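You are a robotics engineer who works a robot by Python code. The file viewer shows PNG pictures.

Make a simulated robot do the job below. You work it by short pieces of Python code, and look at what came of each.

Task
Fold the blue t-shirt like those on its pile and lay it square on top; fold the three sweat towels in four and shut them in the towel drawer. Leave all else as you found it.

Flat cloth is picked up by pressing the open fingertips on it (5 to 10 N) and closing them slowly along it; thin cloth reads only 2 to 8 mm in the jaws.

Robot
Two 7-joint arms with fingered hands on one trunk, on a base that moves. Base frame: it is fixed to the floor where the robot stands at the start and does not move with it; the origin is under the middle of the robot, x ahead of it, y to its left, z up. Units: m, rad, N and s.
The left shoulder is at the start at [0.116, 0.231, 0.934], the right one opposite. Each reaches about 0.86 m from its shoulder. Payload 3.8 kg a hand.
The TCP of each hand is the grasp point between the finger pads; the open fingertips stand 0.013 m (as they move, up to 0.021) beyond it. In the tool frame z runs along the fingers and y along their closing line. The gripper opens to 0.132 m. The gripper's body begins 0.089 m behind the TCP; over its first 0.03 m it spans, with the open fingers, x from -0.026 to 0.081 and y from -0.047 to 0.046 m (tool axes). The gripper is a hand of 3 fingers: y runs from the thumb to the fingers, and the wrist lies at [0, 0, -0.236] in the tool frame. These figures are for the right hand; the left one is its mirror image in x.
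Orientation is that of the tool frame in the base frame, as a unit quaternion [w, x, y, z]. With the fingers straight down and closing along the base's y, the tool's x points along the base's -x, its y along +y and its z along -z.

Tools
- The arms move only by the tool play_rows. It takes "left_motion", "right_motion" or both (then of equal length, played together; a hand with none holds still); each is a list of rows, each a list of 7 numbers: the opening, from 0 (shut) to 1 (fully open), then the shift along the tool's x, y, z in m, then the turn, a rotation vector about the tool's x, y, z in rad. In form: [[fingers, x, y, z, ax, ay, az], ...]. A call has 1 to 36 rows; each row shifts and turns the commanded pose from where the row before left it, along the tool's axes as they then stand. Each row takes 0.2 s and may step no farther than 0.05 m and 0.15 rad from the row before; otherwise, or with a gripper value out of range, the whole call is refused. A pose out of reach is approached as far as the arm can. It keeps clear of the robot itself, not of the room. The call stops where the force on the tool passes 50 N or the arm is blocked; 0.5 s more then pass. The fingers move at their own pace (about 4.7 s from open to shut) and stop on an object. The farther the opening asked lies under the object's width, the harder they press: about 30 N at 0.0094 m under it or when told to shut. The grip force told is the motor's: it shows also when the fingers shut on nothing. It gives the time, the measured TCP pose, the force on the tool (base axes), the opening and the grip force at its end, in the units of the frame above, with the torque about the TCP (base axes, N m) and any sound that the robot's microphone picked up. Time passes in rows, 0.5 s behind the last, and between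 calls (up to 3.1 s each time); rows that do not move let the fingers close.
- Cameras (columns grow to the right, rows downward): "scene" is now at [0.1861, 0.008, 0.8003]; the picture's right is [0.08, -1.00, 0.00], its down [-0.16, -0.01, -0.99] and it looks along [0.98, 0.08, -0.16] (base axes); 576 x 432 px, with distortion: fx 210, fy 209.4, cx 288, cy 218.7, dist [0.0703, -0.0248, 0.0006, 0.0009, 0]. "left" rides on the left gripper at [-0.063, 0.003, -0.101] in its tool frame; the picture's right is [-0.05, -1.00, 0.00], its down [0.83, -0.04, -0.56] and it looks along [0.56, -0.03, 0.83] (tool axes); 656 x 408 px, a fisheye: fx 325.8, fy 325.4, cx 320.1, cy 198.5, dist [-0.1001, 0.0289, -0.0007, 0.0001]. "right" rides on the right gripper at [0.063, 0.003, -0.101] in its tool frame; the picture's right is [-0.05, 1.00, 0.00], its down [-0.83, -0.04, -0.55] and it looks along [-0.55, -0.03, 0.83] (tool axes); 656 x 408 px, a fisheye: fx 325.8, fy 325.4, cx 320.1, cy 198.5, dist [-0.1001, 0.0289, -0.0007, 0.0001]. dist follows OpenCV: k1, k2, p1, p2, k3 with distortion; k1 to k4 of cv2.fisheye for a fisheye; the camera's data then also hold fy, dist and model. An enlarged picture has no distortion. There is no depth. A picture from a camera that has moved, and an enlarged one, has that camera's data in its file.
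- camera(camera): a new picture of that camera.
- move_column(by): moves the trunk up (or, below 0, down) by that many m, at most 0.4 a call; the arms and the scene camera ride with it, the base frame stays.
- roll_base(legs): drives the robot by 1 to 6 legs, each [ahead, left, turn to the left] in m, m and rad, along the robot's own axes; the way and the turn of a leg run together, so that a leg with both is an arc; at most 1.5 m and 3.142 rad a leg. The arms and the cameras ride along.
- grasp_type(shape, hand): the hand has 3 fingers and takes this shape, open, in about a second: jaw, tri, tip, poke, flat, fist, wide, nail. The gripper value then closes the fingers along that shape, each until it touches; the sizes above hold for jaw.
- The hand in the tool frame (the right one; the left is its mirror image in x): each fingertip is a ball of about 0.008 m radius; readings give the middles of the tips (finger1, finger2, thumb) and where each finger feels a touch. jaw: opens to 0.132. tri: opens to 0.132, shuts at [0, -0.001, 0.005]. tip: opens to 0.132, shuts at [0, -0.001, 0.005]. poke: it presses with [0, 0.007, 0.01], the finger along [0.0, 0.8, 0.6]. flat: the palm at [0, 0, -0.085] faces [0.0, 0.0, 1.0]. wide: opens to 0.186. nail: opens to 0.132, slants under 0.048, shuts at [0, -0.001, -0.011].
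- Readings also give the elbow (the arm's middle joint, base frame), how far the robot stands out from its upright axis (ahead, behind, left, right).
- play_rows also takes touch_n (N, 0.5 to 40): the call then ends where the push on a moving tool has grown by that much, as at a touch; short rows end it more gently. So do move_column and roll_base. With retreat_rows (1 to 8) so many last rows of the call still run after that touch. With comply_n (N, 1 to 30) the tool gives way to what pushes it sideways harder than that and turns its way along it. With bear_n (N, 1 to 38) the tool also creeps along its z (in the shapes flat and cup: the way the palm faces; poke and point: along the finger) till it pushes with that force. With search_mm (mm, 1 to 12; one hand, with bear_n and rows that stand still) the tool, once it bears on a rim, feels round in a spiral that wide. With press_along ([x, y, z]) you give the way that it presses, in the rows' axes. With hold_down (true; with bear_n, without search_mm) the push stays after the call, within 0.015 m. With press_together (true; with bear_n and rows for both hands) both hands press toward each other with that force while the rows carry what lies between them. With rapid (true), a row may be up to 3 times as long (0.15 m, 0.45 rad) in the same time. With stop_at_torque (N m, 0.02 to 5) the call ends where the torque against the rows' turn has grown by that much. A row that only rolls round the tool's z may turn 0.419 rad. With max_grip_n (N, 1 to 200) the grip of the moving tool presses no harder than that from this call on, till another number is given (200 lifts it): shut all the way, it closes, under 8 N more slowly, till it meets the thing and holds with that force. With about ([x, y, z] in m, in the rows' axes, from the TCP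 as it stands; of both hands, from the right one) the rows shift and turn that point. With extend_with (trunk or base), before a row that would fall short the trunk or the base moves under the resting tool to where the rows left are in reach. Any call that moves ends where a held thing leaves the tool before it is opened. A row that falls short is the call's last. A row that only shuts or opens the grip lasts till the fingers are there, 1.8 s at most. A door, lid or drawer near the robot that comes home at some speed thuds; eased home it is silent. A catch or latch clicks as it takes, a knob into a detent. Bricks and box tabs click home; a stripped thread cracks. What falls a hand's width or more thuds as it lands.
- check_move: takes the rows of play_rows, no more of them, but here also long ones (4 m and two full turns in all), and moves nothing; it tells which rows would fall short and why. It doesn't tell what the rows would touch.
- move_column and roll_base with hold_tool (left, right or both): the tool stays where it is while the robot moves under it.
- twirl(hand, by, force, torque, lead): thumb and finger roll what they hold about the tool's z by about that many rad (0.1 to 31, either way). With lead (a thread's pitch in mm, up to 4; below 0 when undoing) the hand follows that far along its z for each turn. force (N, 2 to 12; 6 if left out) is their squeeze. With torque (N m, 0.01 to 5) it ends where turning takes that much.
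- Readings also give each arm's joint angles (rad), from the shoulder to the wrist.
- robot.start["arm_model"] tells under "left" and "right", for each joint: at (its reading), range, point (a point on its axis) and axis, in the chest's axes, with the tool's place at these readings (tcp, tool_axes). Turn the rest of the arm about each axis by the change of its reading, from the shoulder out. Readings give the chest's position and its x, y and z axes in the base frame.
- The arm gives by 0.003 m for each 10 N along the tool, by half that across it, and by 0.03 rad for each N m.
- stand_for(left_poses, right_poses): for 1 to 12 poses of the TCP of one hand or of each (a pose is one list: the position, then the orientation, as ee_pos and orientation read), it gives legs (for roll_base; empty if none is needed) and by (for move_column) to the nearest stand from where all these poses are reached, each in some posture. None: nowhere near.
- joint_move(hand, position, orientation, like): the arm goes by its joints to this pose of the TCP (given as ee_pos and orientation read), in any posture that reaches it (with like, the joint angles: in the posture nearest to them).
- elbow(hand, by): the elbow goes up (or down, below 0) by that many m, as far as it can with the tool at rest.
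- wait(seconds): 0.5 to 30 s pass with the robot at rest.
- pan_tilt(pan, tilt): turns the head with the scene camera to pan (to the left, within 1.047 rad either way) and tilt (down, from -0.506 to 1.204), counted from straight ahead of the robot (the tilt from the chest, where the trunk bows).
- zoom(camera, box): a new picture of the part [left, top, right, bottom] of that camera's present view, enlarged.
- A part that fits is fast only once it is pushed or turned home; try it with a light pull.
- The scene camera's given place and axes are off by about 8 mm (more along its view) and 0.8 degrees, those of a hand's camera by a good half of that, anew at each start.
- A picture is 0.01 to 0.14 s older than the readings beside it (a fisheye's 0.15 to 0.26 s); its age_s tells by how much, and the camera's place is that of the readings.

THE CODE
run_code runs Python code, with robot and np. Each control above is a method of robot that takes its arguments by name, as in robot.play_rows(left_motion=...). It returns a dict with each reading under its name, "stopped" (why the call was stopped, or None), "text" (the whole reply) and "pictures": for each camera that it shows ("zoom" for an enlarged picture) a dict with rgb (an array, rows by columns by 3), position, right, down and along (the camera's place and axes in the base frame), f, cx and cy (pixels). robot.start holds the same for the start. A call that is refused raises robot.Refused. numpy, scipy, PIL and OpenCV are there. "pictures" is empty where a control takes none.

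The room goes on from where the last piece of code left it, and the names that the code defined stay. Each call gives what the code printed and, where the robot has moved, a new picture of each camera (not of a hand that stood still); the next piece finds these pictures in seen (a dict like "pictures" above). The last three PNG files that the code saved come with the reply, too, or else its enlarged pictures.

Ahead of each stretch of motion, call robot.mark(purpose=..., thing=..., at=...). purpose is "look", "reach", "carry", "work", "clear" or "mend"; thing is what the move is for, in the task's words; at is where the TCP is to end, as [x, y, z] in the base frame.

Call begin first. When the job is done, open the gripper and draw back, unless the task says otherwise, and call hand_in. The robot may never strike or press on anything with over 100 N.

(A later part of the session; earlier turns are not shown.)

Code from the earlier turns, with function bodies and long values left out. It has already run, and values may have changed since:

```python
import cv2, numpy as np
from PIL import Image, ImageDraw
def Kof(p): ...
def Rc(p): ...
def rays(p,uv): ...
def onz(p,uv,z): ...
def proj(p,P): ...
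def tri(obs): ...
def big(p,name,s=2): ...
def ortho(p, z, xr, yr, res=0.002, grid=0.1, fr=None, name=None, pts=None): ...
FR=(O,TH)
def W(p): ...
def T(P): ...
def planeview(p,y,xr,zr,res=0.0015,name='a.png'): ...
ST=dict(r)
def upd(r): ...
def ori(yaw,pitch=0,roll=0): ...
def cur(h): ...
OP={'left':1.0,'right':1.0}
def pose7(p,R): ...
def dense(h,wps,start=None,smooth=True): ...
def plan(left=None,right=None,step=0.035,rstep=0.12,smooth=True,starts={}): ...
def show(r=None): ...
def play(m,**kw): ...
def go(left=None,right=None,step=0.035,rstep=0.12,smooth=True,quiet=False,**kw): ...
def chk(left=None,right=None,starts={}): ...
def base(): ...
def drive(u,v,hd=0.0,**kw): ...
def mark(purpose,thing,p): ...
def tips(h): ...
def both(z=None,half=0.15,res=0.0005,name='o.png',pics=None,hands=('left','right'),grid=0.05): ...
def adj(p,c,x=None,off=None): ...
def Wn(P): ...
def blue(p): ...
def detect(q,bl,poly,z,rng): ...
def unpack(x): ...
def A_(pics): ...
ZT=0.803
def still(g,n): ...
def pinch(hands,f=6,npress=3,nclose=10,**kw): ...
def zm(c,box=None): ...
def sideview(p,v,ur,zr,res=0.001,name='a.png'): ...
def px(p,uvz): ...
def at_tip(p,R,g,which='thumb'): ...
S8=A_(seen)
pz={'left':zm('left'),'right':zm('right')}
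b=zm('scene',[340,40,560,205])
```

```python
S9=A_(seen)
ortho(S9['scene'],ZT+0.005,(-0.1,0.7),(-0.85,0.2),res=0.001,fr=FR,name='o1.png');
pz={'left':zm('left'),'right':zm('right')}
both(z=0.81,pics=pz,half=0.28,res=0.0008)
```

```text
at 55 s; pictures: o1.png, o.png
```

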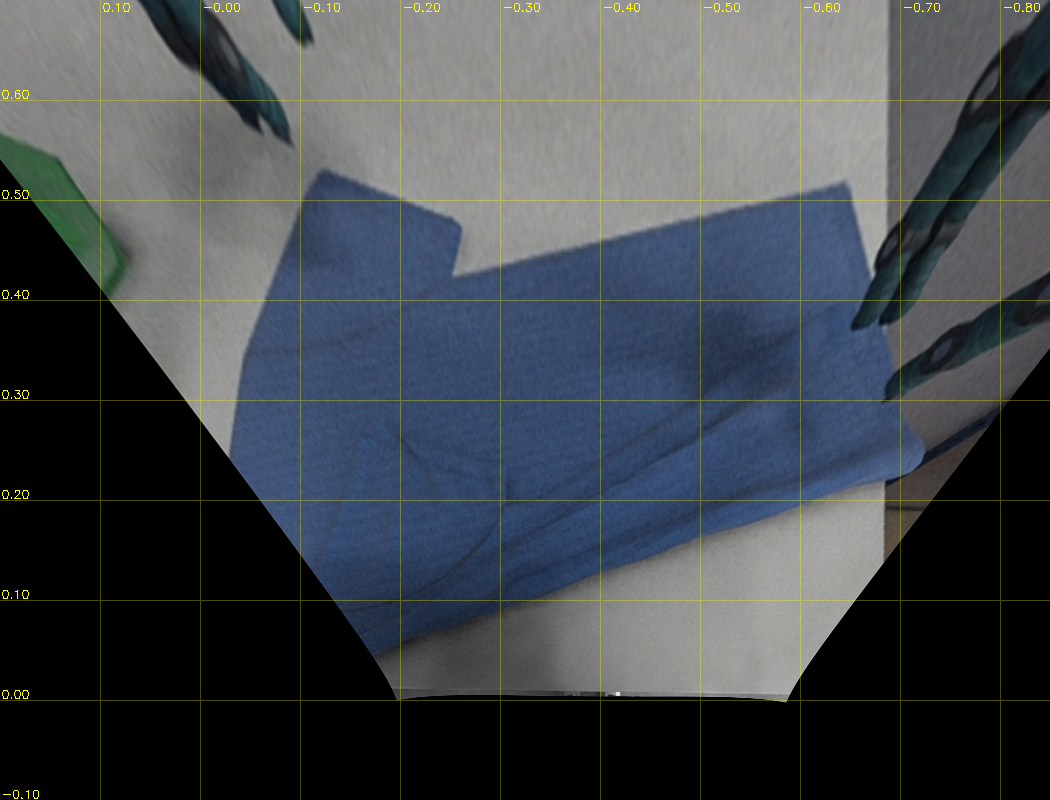

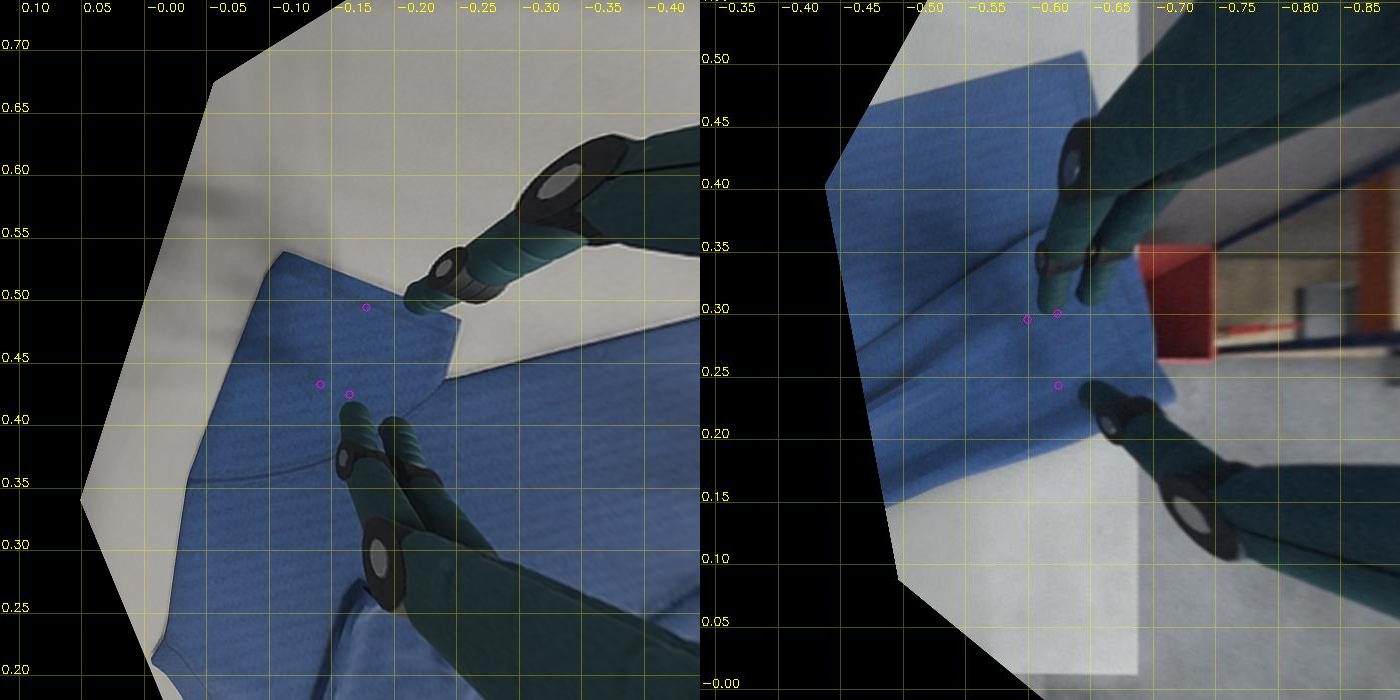

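```python
mark('mend','blue t-shirt',(0.276,-0.622,0.818))
r=go(None,[((0.276,-0.622,0.818),ori(15),0.3)],step=0.012,quiet=True)
r=play({'right_motion':[[float(a),0,0,0,0,0,0] for a in np.linspace(0.3,0,9)[1:]]+still(0,2)}); show(r)
```

```text
left p [ 0.461 -0.164  0.875] y [-0.94  0.34 -0.  ] z [ 0.  0. -1.] F [-0.1  0.1  0.1] w 0.053 gf 0.2 q [ 1.46  0.61 -1.24  0.72 -1.64  1.45  0.05]
right p [ 0.276 -0.621  0.818] y [ 0.97  0.26 -0.  ] z [-0.  0. -1.] F [-0.3  0.2  0.3] w 0.0074 gf 29.9 q [ 1.2   1.05 -1.3   1.78  1.37 -1.31  0.74]
base [-0.157 -0.391] 0.002 t 58.9 stopped None
  > left_mean force: [-0.06, 0.19, 0.04]
  > right_mean force: [-0.08, 0.1, 0.39]
  > right joints allow a turn about the tool's z of: [2.269, -3.665]
at 59 s; pictures: scene, right
```

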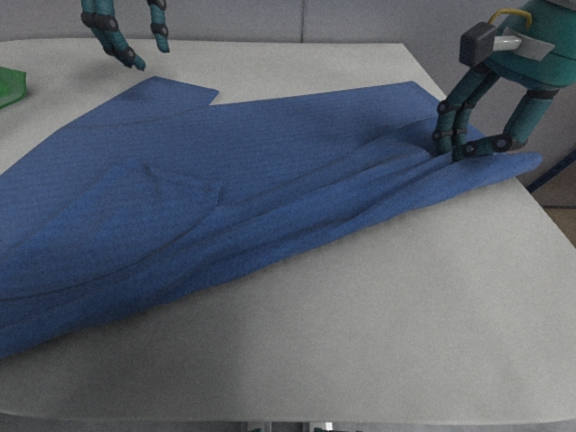

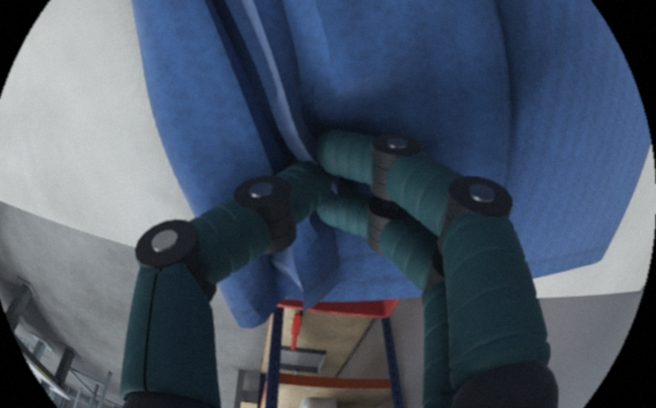

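```python
mark('mend','blue t-shirt',(0.13,-0.63,0.835))
r=go(None,[((0.25,-0.626,0.85),ori(14)),((0.19,-0.636,0.852),ori(12)),((0.13,-0.636,0.835),ori(10,-10))],step=0.018)
```

```text
left p [ 0.461 -0.165  0.876] y [-0.94  0.34 -0.  ] z [ 0.  0. -1.] F [0.1 0.1 0.1] w 0.053 gf 0.0 q [ 1.46  0.6  -1.24  0.71 -1.64  1.44  0.04]
right p [ 0.13  -0.636  0.835] y [ 0.97  0.18 -0.17] z [-0.17 -0.   -0.98] F [ 0.5 -0.4 -0.2] w 0.007 gf 30.1 q [ 1.11  1.26 -1.31  2.21  1.44 -1.36  1.  ]
base [-0.157 -0.391] 0.002 t 61.4 stopped None
  > right joints allow a turn about the tool's z of: [1.92, -4.014]
at 61 s; pictures: scene, right
```

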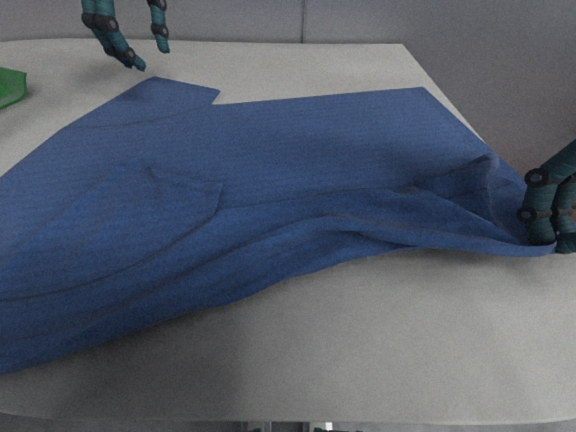

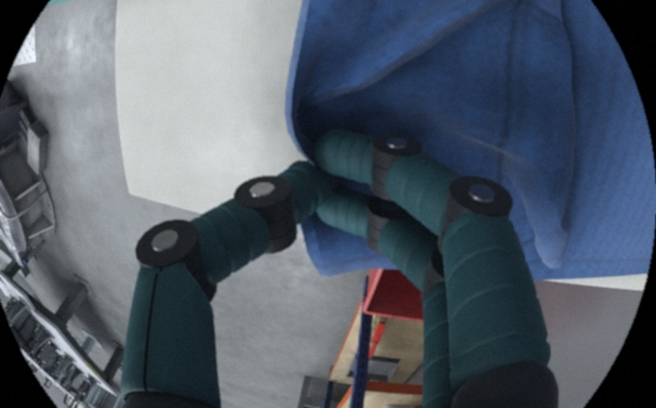

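```python
S9=A_(seen)
ortho(S9['scene'],ZT+0.005,(-0.1,0.7),(-0.85,0.2),res=0.001,fr=FR,name='o1.png');
pz={'left':zm('left'),'right':zm('right')}
both(z=0.808,pics=pz,half=0.28,res=0.0008)
```

```text
at 61 s; pictures: o1.png, o.png
```

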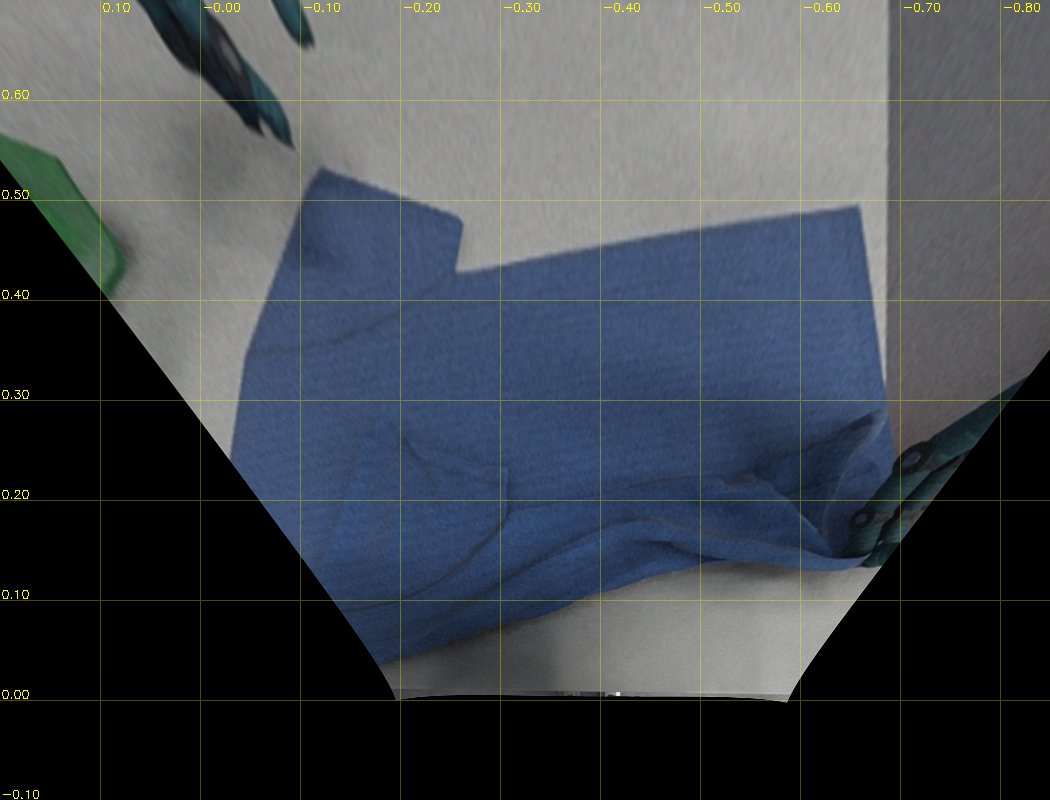

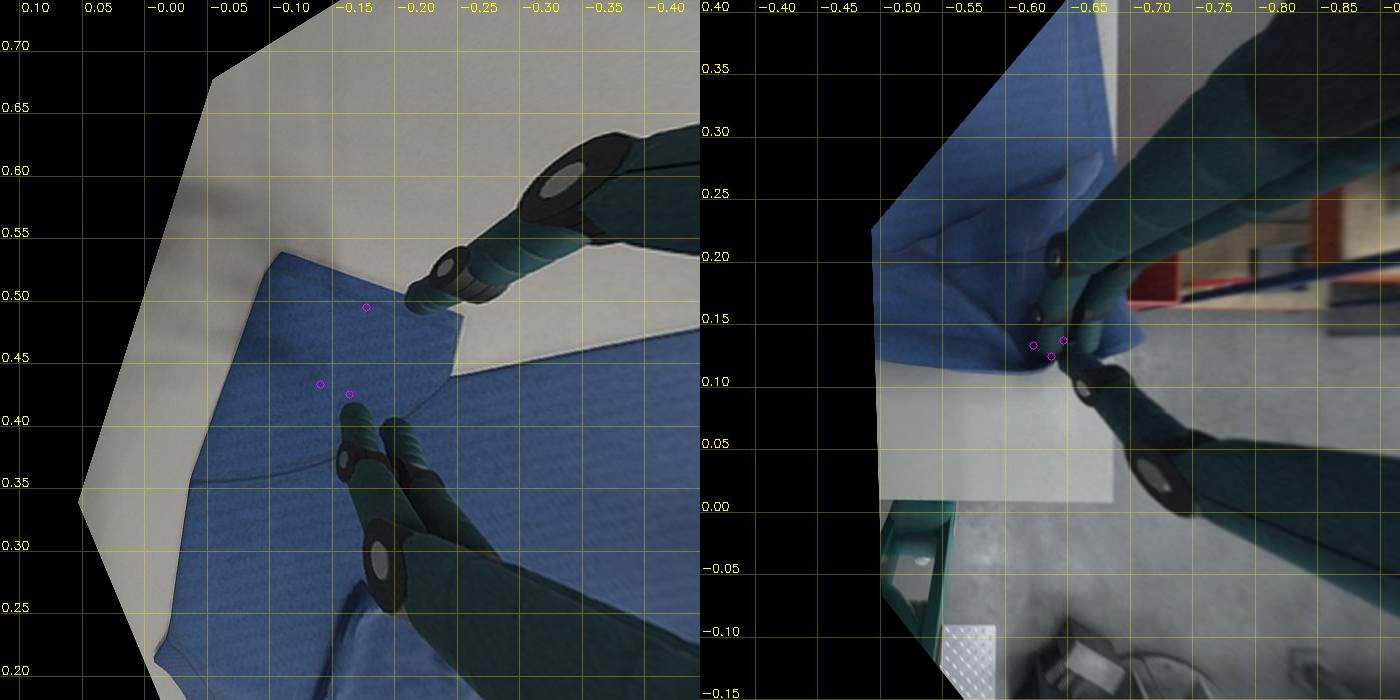

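```python
mark('mend','blue t-shirt',(0.085,-0.64,0.828))
r=go(None,[((0.09,-0.64,0.826),ori(8,-20))],step=0.015,quiet=True)
r=go(None,[((0.075,-0.64,0.828),ori(8,-22),0.25)],step=0.003,quiet=True)
mark('mend','blue t-shirt',(0.16,-0.47,0.87))
r=go(None,[((0.07,-0.635,0.875),ori(8,-20),0.3),((0.16,-0.47,0.875),ori(10),0.3)],step=0.025)
```

```text
left p [ 0.461 -0.164  0.875] y [-0.94  0.34 -0.  ] z [ 0.  0. -1.] F [ 0.1 -0.1  0. ] w 0.053 gf 0.1 q [ 1.46  0.6  -1.24  0.71 -1.64  1.44  0.04]
right p [ 0.16  -0.469  0.875] y [ 0.98  0.17 -0.  ] z [-0. -0. -1.] F [0.3 0.7 0. ] w 0.0386 gf 0.1 q [ 1.34  0.78 -1.31  2.15  1.34 -1.52  1.46]
base [-0.157 -0.391] 0.002 t 66.6 stopped None
  > right joints allow a turn about the tool's z of: [1.745, -4.538]
at 67 s; pictures: scene, right
```

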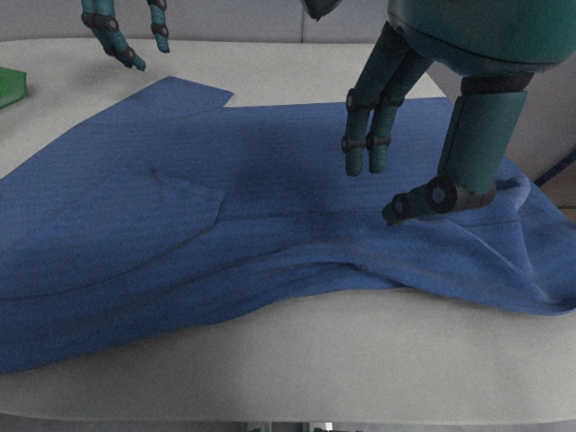

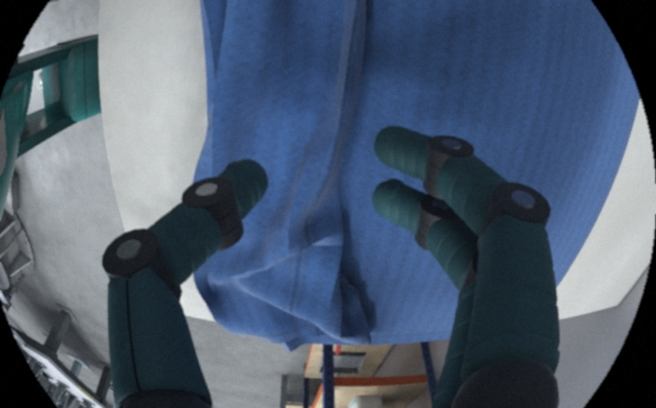

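```python
S9=A_(seen)
ortho(S9['scene'],ZT+0.005,(-0.1,0.7),(-0.85,0.2),res=0.001,fr=FR,name='o1.png');
pz={'left':zm('left'),'right':zm('right')}
both(z=0.808,pics=pz,half=0.28,res=0.0008)
```

```text
at 67 s; pictures: o1.png, o.png
```

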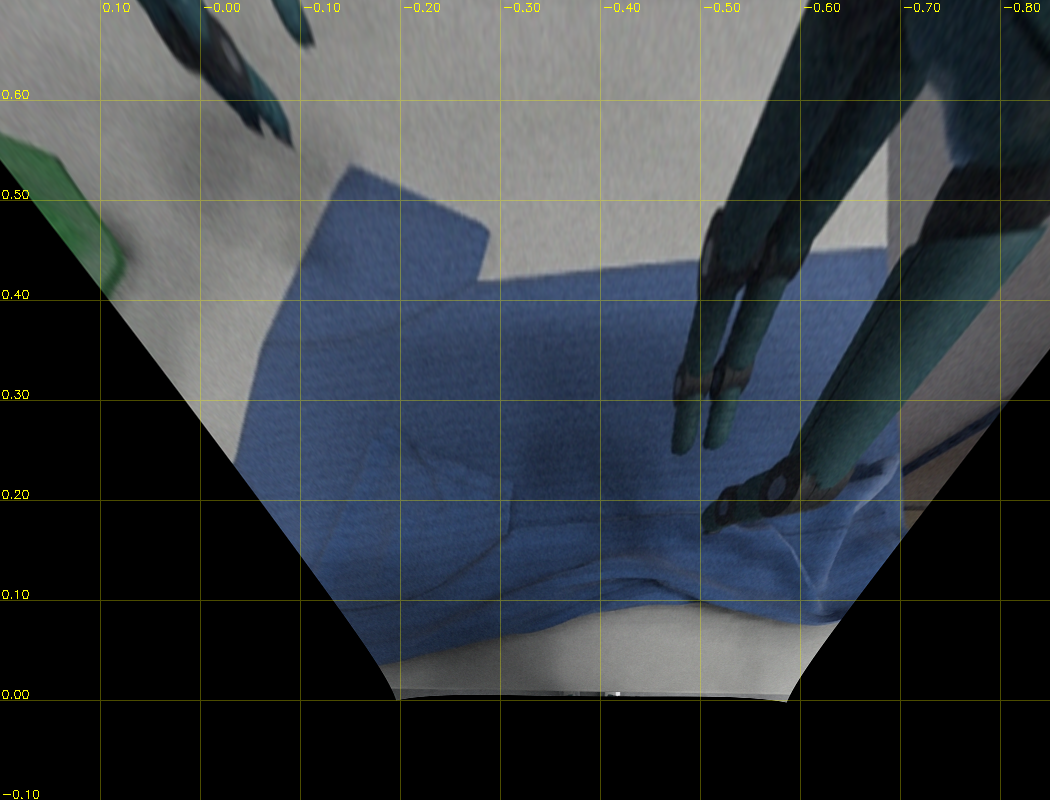

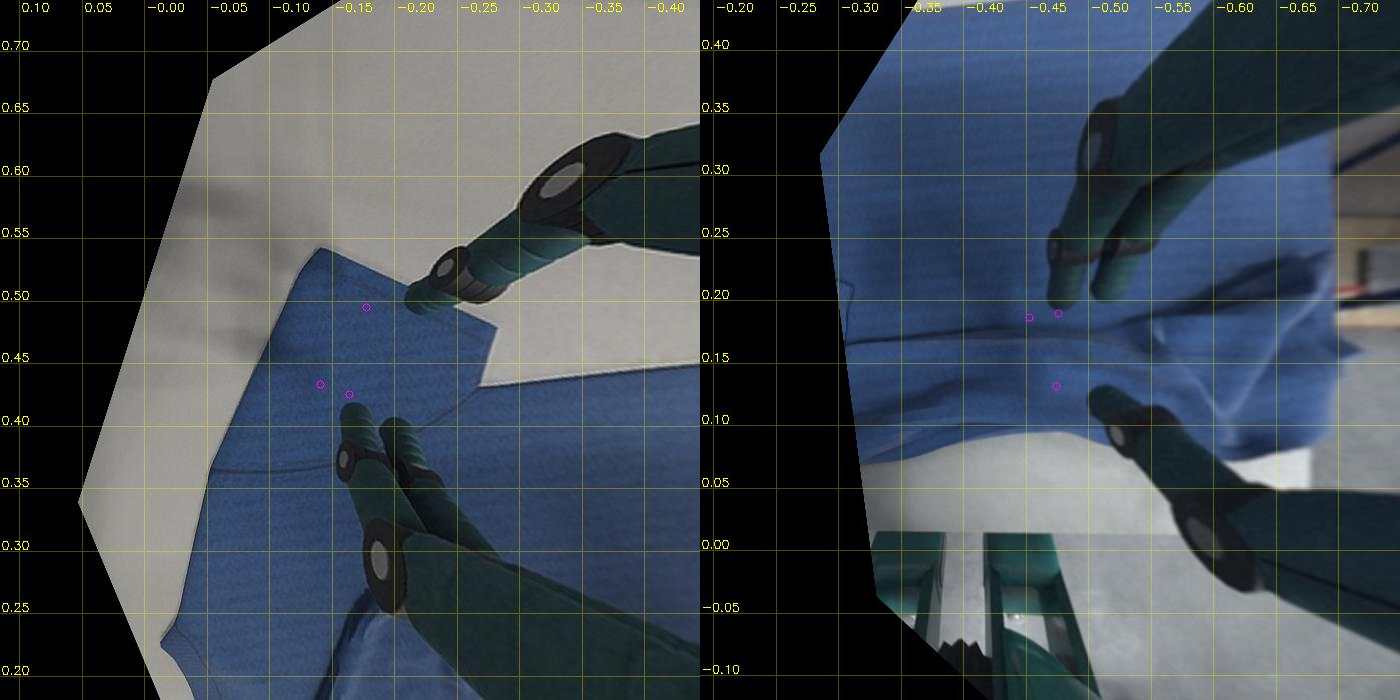

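```python
def sv(p,name,g=1.5): Image.fromarray(np.clip(p['rgb']*g,0,255).astype(np.uint8)).save(name)
sv(zm('scene',[180,160,460,370]),'a.png'); sv(zm('right',[170,150,430,400]),'b.png'); sv(zm('scene',[400,140,576,330]),'c.png')
```

```text
at 67 s; pictures: a.png, b.png, c.png
```

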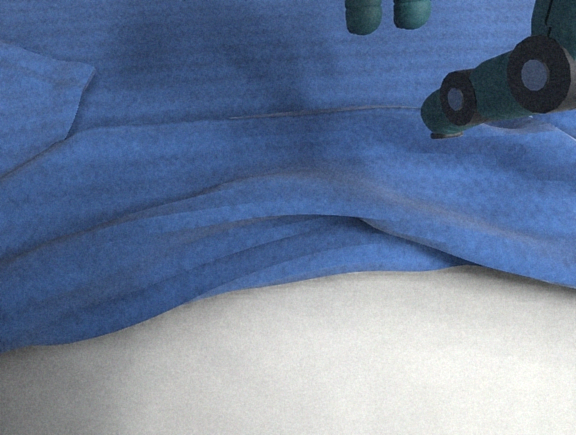

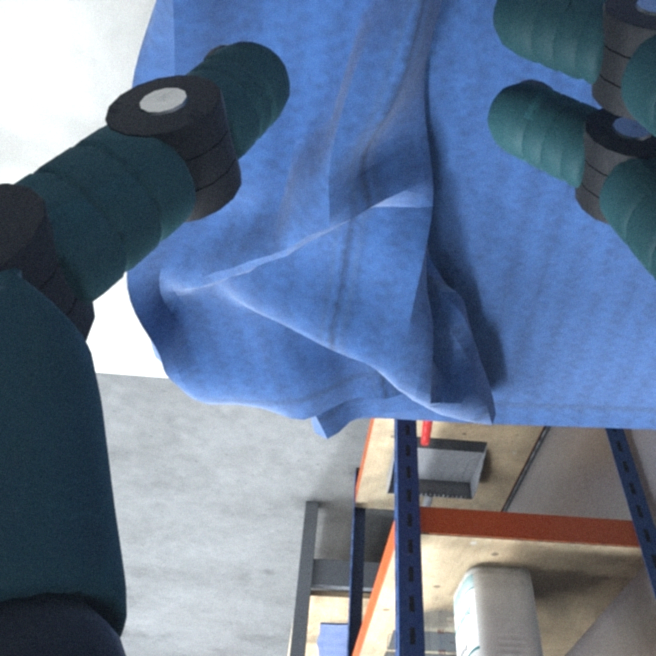

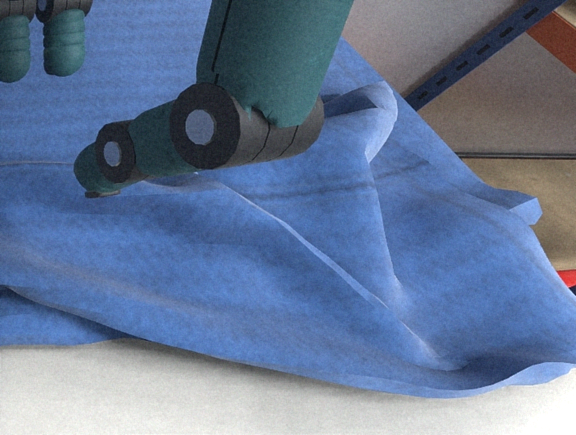

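```python
mark('mend','blue t-shirt',(0.26,-0.165,0.875))
r=drive(-0.365,-0.42)
r=upd(robot.pan_tilt(pan=0.0,tilt=0.7))
r=go([((0.25,-0.195,0.86),ori(155),0.25)],[((0.17,-0.64,0.87),ori(3),0.3)])
```

```text
left p [ 0.252 -0.194  0.875] y [-0.94  0.34 -0.  ] z [ 0.  0. -1.] F [-0.   0.1  0. ] w 0.053 gf 0.0 q [ 1.46  0.6  -1.24  0.72 -1.64  1.44  0.05]
right p [-0.049 -0.498  0.875] y [0.98 0.17 0.  ] z [ 0.  0. -1.] F [ 0.1  0.4 -0.1] w 0.0386 gf 0.0 q [ 1.33  0.79 -1.31  2.16  1.33 -1.52  1.46]
base [-0.37  -0.423] 0.0 t 68.8 stopped None
left p [ 0.25  -0.195  0.86 ] y [-0.91  0.42 -0.  ] z [ 0.  0. -1.] F [ 0.1 -0.2 -0.1] w 0.0335 gf 0.0 q [ 1.44  0.59 -1.25  0.7  -1.64  1.42 -0.05]
right p [ 0.17 -0.64  0.87] y [ 1.    0.06 -0.  ] z [-0.  0. -1.] F [ 0.1 -0.1 -0.2] w 0.0386 gf 0.0 q [ 1.35  0.87 -1.24  1.34  1.48 -1.43  0.69]
base [-0.371 -0.423] 0.0 t 72.1 stopped None
  > left joints allow a turn about the tool's z of: [2.967, -2.967]
  > right joints allow a turn about the tool's z of: [2.269, -3.665]
at 72 s; pictures: scene, right, left
```

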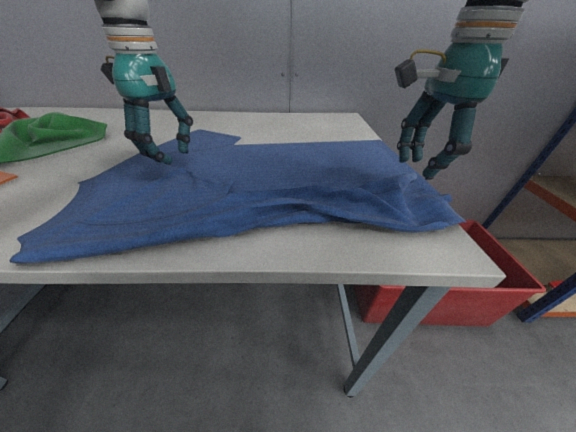

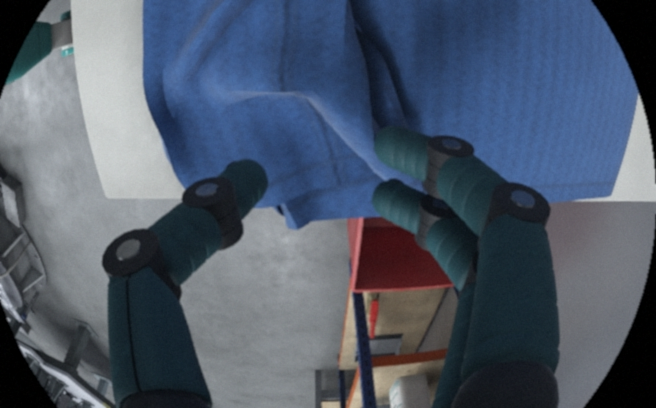

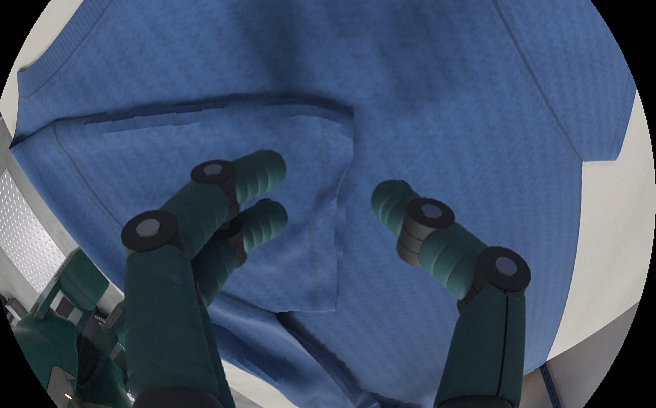

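```python
def views(z=0.81,half=0.16,res=0.0005,ur=(-0.1,0.6),vr=(-0.8,0.2),hands=('left','right'),sz=None,g=1.0):
    global SS,pz
    SS=A_(robot.camera(camera='scene')['pictures'])
    ortho(SS['scene'],sz or ZT+0.005,ur,vr,res=0.001,fr=FR,name='o1.png')
    pz={h:zm(h,[60,0,600,408]) for h in hands}
    if g!=1:
        for h in pz: pz[h]['rgb']=np.clip(pz[h]['rgb']*g,0,255).astype(np.uint8)
    if hands: both(z=z,pics=pz,half=half,res=res,hands=hands)
views(z=0.815,g=1.4)
```

```text
at 72 s; pictures: o1.png, o.png
```

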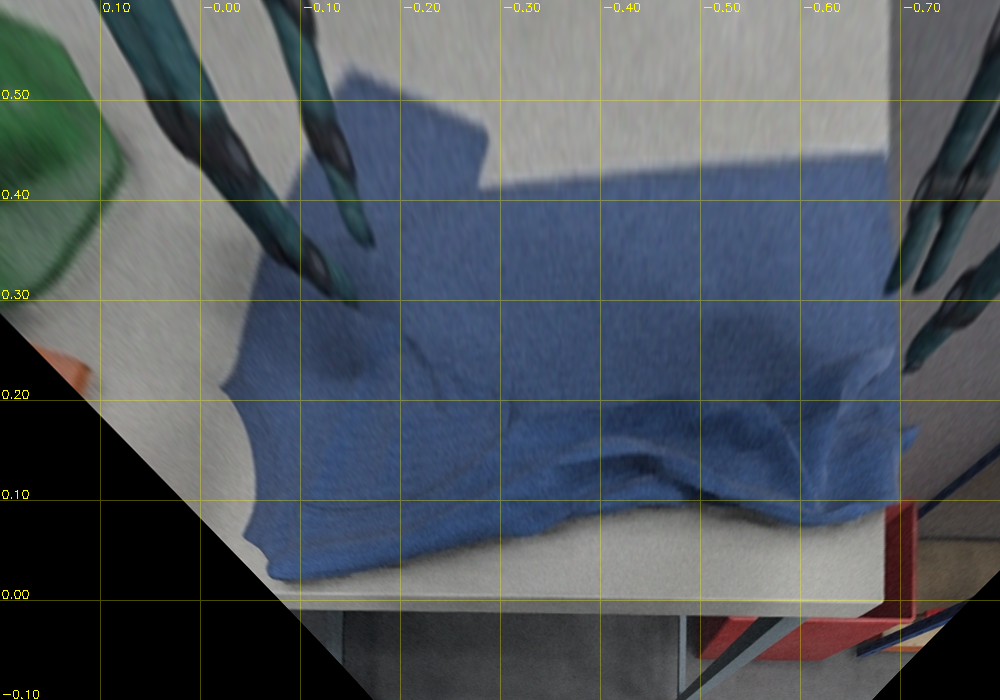

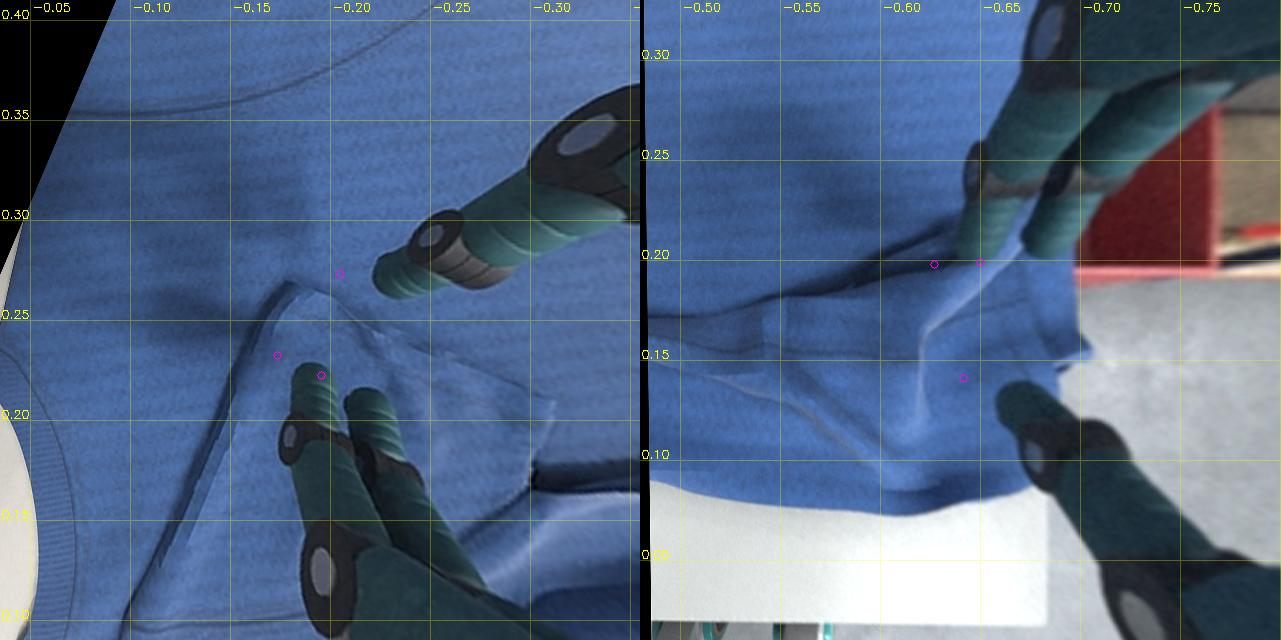

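```python
def close(hands,n=8,**kw):
    r=play({h+'_motion':[[float(a),0,0,0,0,0,0] for a in np.linspace(OP[h],0,n+1)[1:]]+still(0,2) for h in hands},**kw); show(r); return r
mark('mend','blue t-shirt',(0.235,-0.197,0.822))
r=go([((0.235,-0.197,0.822),ori(155,3),0.23)],[((0.163,-0.655,0.824),ori(8),0.22)],step=0.012,quiet=True)
close(['left','right']);
```

```text
left p [ 0.235 -0.197  0.822] y [-0.9   0.42 -0.04] z [ 0.05 -0.   -1.  ] F [-0.2 -0.1  0.2] w 0.0043 gf 29.9 q [ 1.35  0.65 -1.27  0.89 -1.69  1.32  0.07]
right p [ 0.163 -0.655  0.825] y [0.99 0.14 0.  ] z [ 0. -0. -1.] F [-0.1 -0.  -0.1] w 0.0 gf 30.0 q [ 1.27  0.86 -1.26  1.33  1.43 -1.36  0.58]
base [-0.371 -0.423] 0.0 t 76.6 stopped None
  > left_mean force: [-0.22, 0.03, 0.37]
  > right_mean force: [-0.1, -0.07, 0.05]
  > left joints allow a turn about the tool's z of: [2.967, -2.967]
  > right joints allow a turn about the tool's z of: [2.443, -3.491]
at 77 s; pictures: scene, right, left
```

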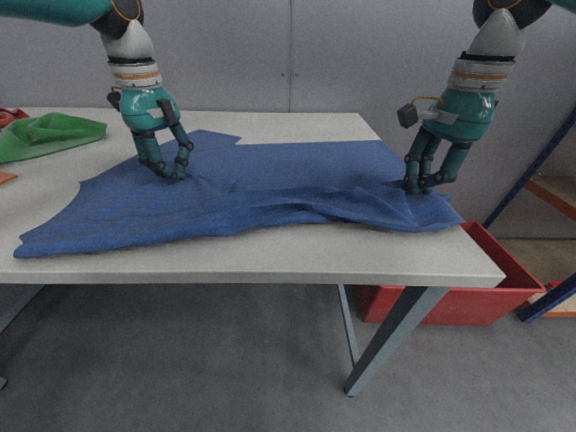

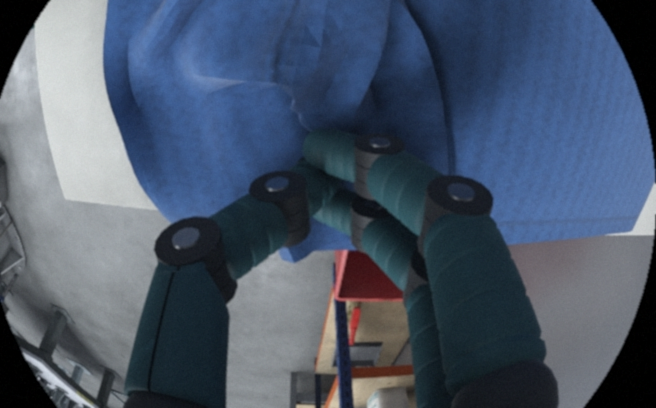

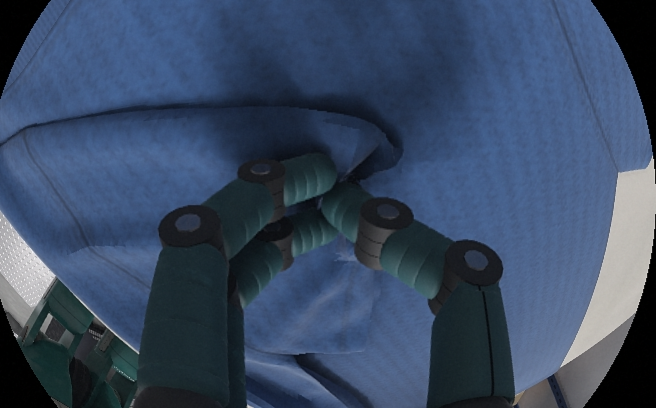

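```python
r=go([((0.225,-0.195,0.862),)],[((0.155,-0.655,0.852),)],step=0.015)
sv(zm('scene',[340,130,480,235]),'a.png'); sv(zm('scene',[110,110,250,215]),'b.png')
```

```text
left p [ 0.225 -0.195  0.862] y [-0.9   0.42 -0.04] z [ 0.05  0.   -1.  ] F [ 0.1 -0.4  0.1] w 0.0043 gf 29.6 q [ 1.38  0.74 -1.26  1.04 -1.67  1.38  0.14]
right p [ 0.155 -0.655  0.851] y [0.99 0.14 0.  ] z [ 0. -0. -1.] F [-0.  -0.2 -0.1] w 0.0 gf 2.9 q [ 1.29  0.91 -1.24  1.41  1.45 -1.4   0.62]
base [-0.371 -0.423] 0.0 t 79.6 stopped None
  > left joints allow a turn about the tool's z of: [3.142, -2.793]
  > right joints allow a turn about the tool's z of: [2.443, -3.491]
at 80 s; pictures: scene, right, left, a.png, b.png
```

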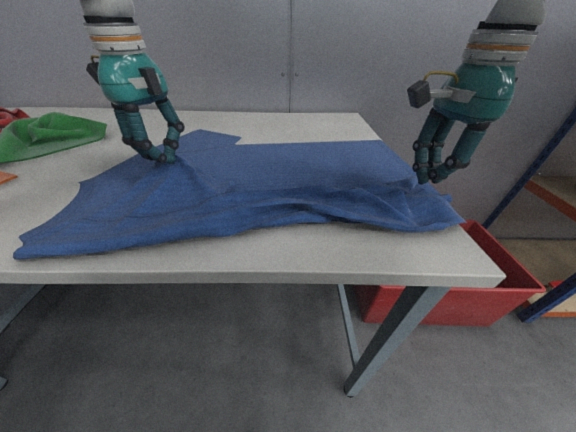

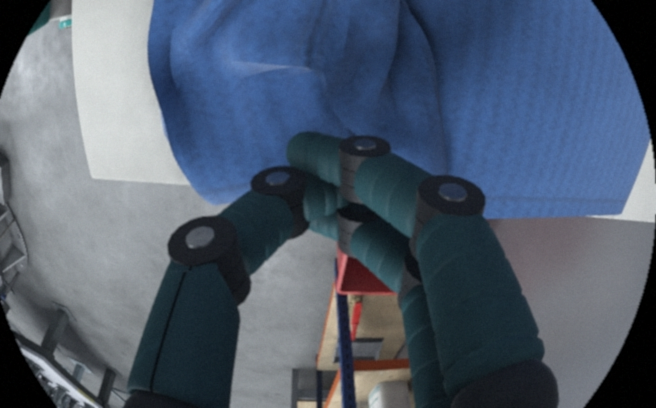

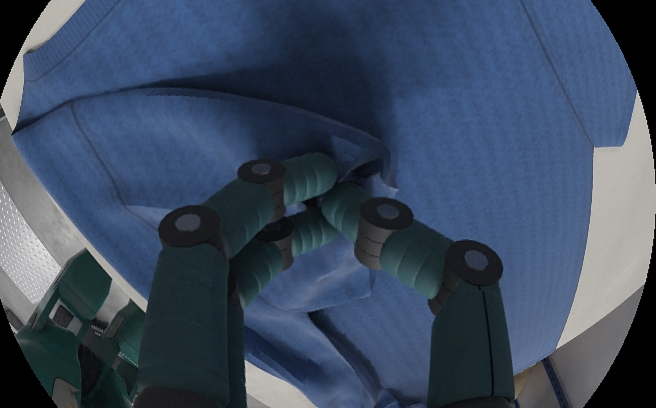

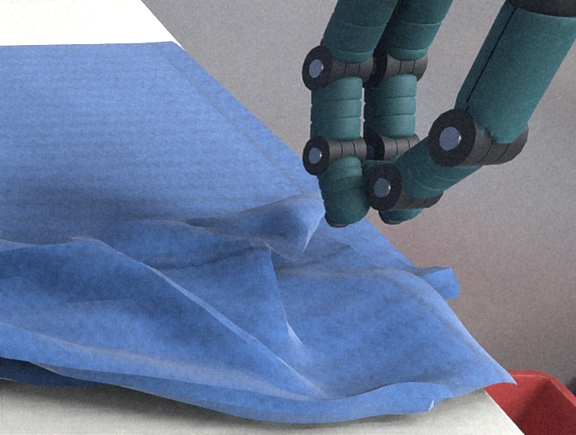

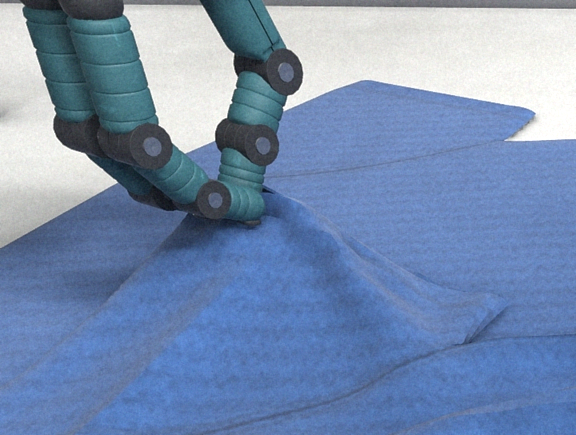

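```python
r=go(None,[((0.16,-0.645,0.86),None,0.32)],step=0.002,quiet=True); show()
views(z=0.815,g=1.5,hands=('right',),half=0.12,res=0.0003)
```

```text
left p [ 0.225 -0.195  0.862] y [-0.9   0.42 -0.04] z [ 0.05  0.   -1.  ] F [ 0.1 -0.4  0. ] w 0.0043 gf 30.0 q [ 1.38  0.74 -1.26  1.04 -1.67  1.38  0.14]
right p [ 0.16  -0.645  0.86 ] y [0.99 0.14 0.  ] z [ 0.   -0.01 -1.  ] F [ 0.1  0.  -0.3] w 0.0421 gf 0.1 q [ 1.32  0.89 -1.24  1.39  1.45 -1.42  0.63]
base [-0.371 -0.423] 0.0 t 83.9 stopped None
at 84 s; pictures: scene, right, o1.png, o.png
```

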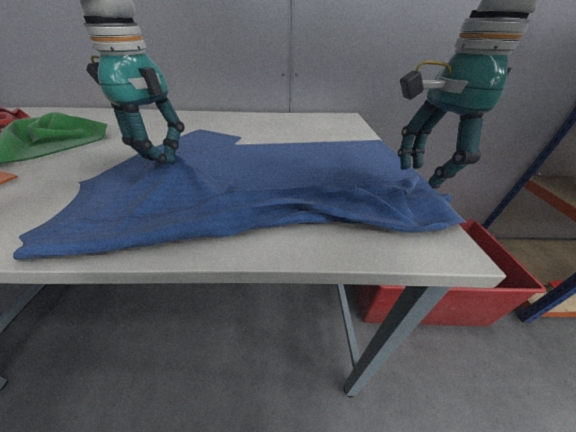

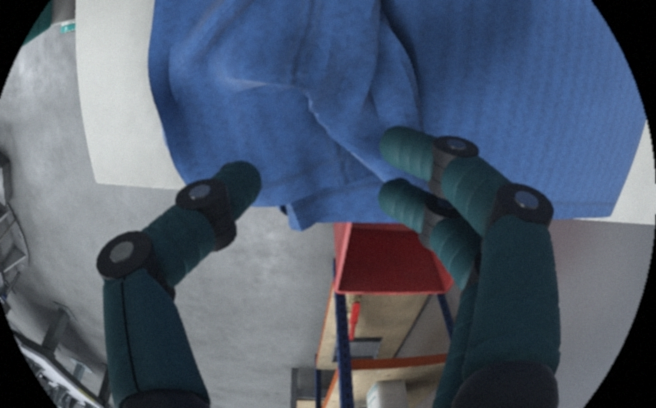

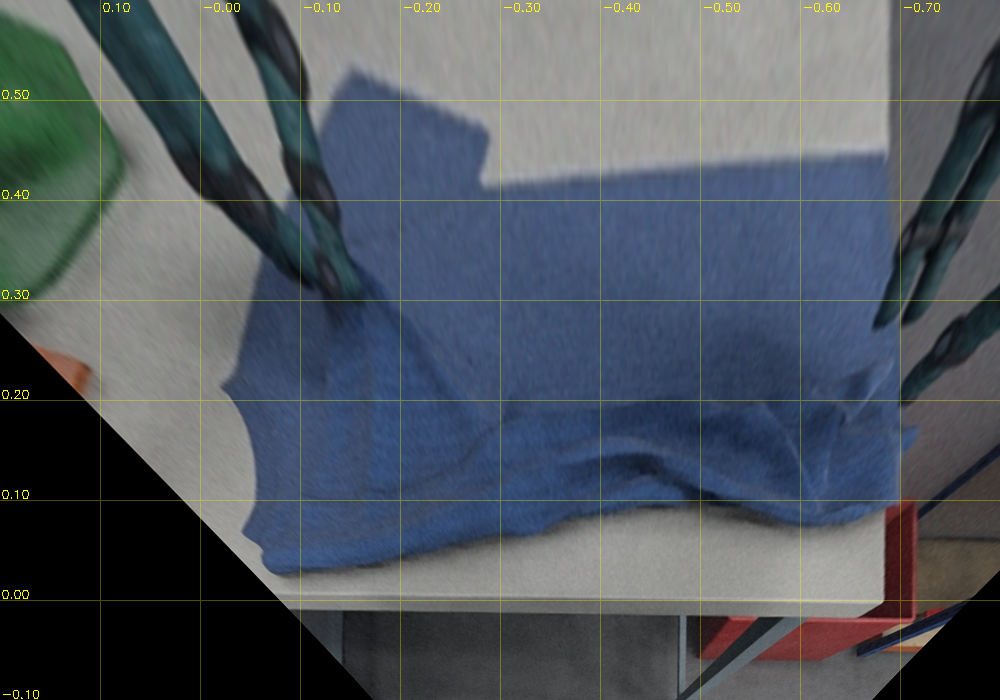

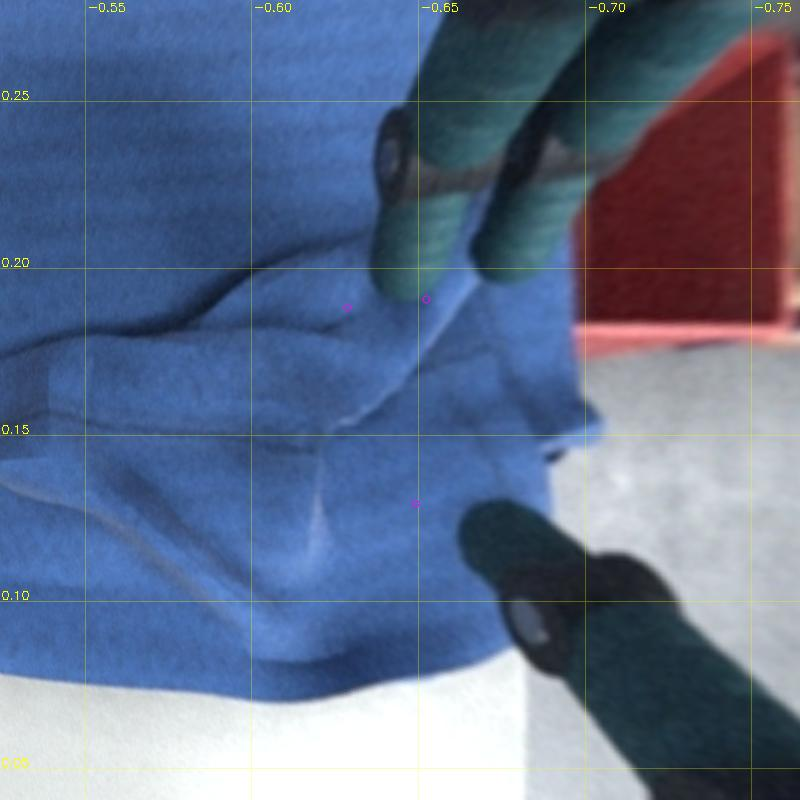

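```python
r=go(None,[((0.163,-0.648,0.8175),ori(8),0.32)],step=0.012,quiet=True)
close(['right'])
if ST['right_grip_width']>0.002:
    r=go([((0.20,-0.195,0.91),)],[((0.14,-0.648,0.865),)],step=0.015)
sv(zm('scene',[340,130,480,235]),'a.png')
```

```text
left p [ 0.225 -0.195  0.862] y [-0.9   0.42 -0.04] z [ 0.05  0.   -1.  ] F [-0.2 -0.3  0.1] w 0.0043 gf 30.2 q [ 1.39  0.75 -1.26  1.04 -1.67  1.38  0.14]
right p [ 0.162 -0.648  0.818] y [ 0.99  0.14 -0.  ] z [-0.    0.01 -1.  ] F [0.4 0.2 0.9] w 0.0117 gf 29.9 q [ 1.27  0.85 -1.28  1.32  1.44 -1.34  0.59]
base [-0.371 -0.423] 0.0 t 87.5 stopped None
  > left_mean force: [-0.2, -0.1, 0.07]
  > right_mean force: [0.25, 0.1, 0.75]
  > right joints allow a turn about the tool's z of: [2.443, -3.491]
left p [ 0.2   -0.195  0.91 ] y [-0.9   0.42 -0.04] z [ 0.05  0.   -1.  ] F [ 0.1 -0.3 -0.1] w 0.0043 gf 30.3 q [ 1.42  0.87 -1.23  1.26 -1.65  1.45  0.25]
right p [ 0.14  -0.648  0.864] y [0.99 0.14 0.  ] z [ 0.  0. -1.] F [0.4 0.3 0.1] w 0.0113 gf 29.9 q [ 1.3   0.95 -1.24  1.5   1.46 -1.41  0.68]
base [-0.371 -0.423] 0.0 t 88.8 stopped None
  > left joints allow a turn about the tool's z of: [3.142, -2.793]
  > right joints allow a turn about the tool's z of: [2.269, -3.665]
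at 89 s; pictures: scene, right, left, a.png
```

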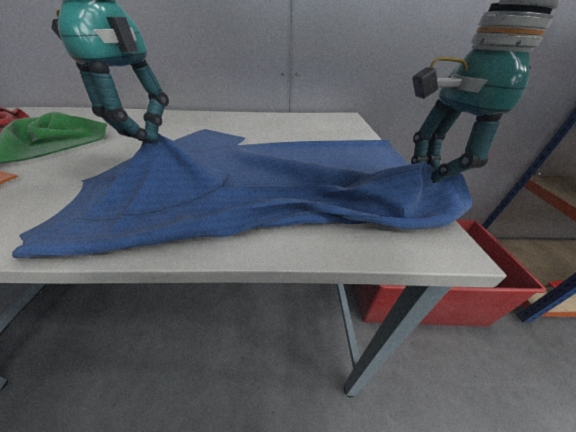

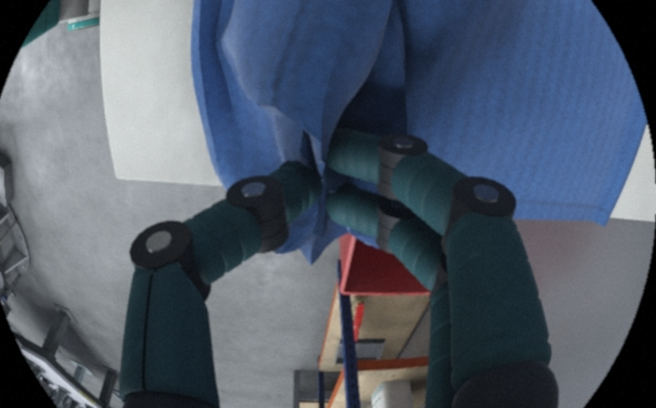

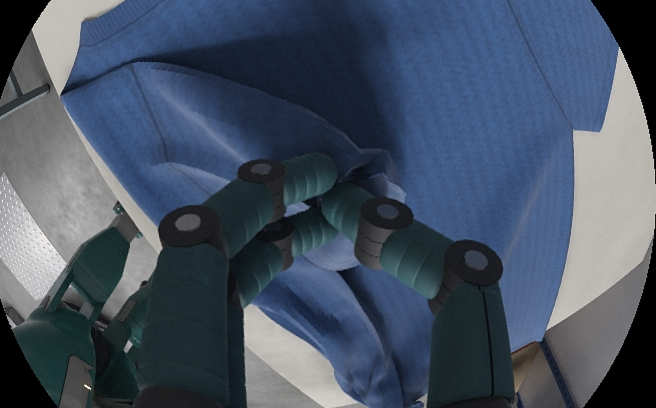

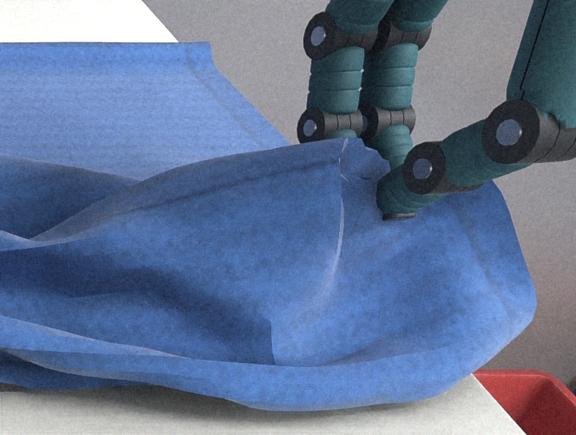

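```python
views(z=0.808,g=1.5,hands=('right',),half=0.32,res=0.0008)
sv(zm('right',[150,0,480,330]),'a.png')
```

```text
at 89 s; pictures: o1.png, o.png, a.png
```

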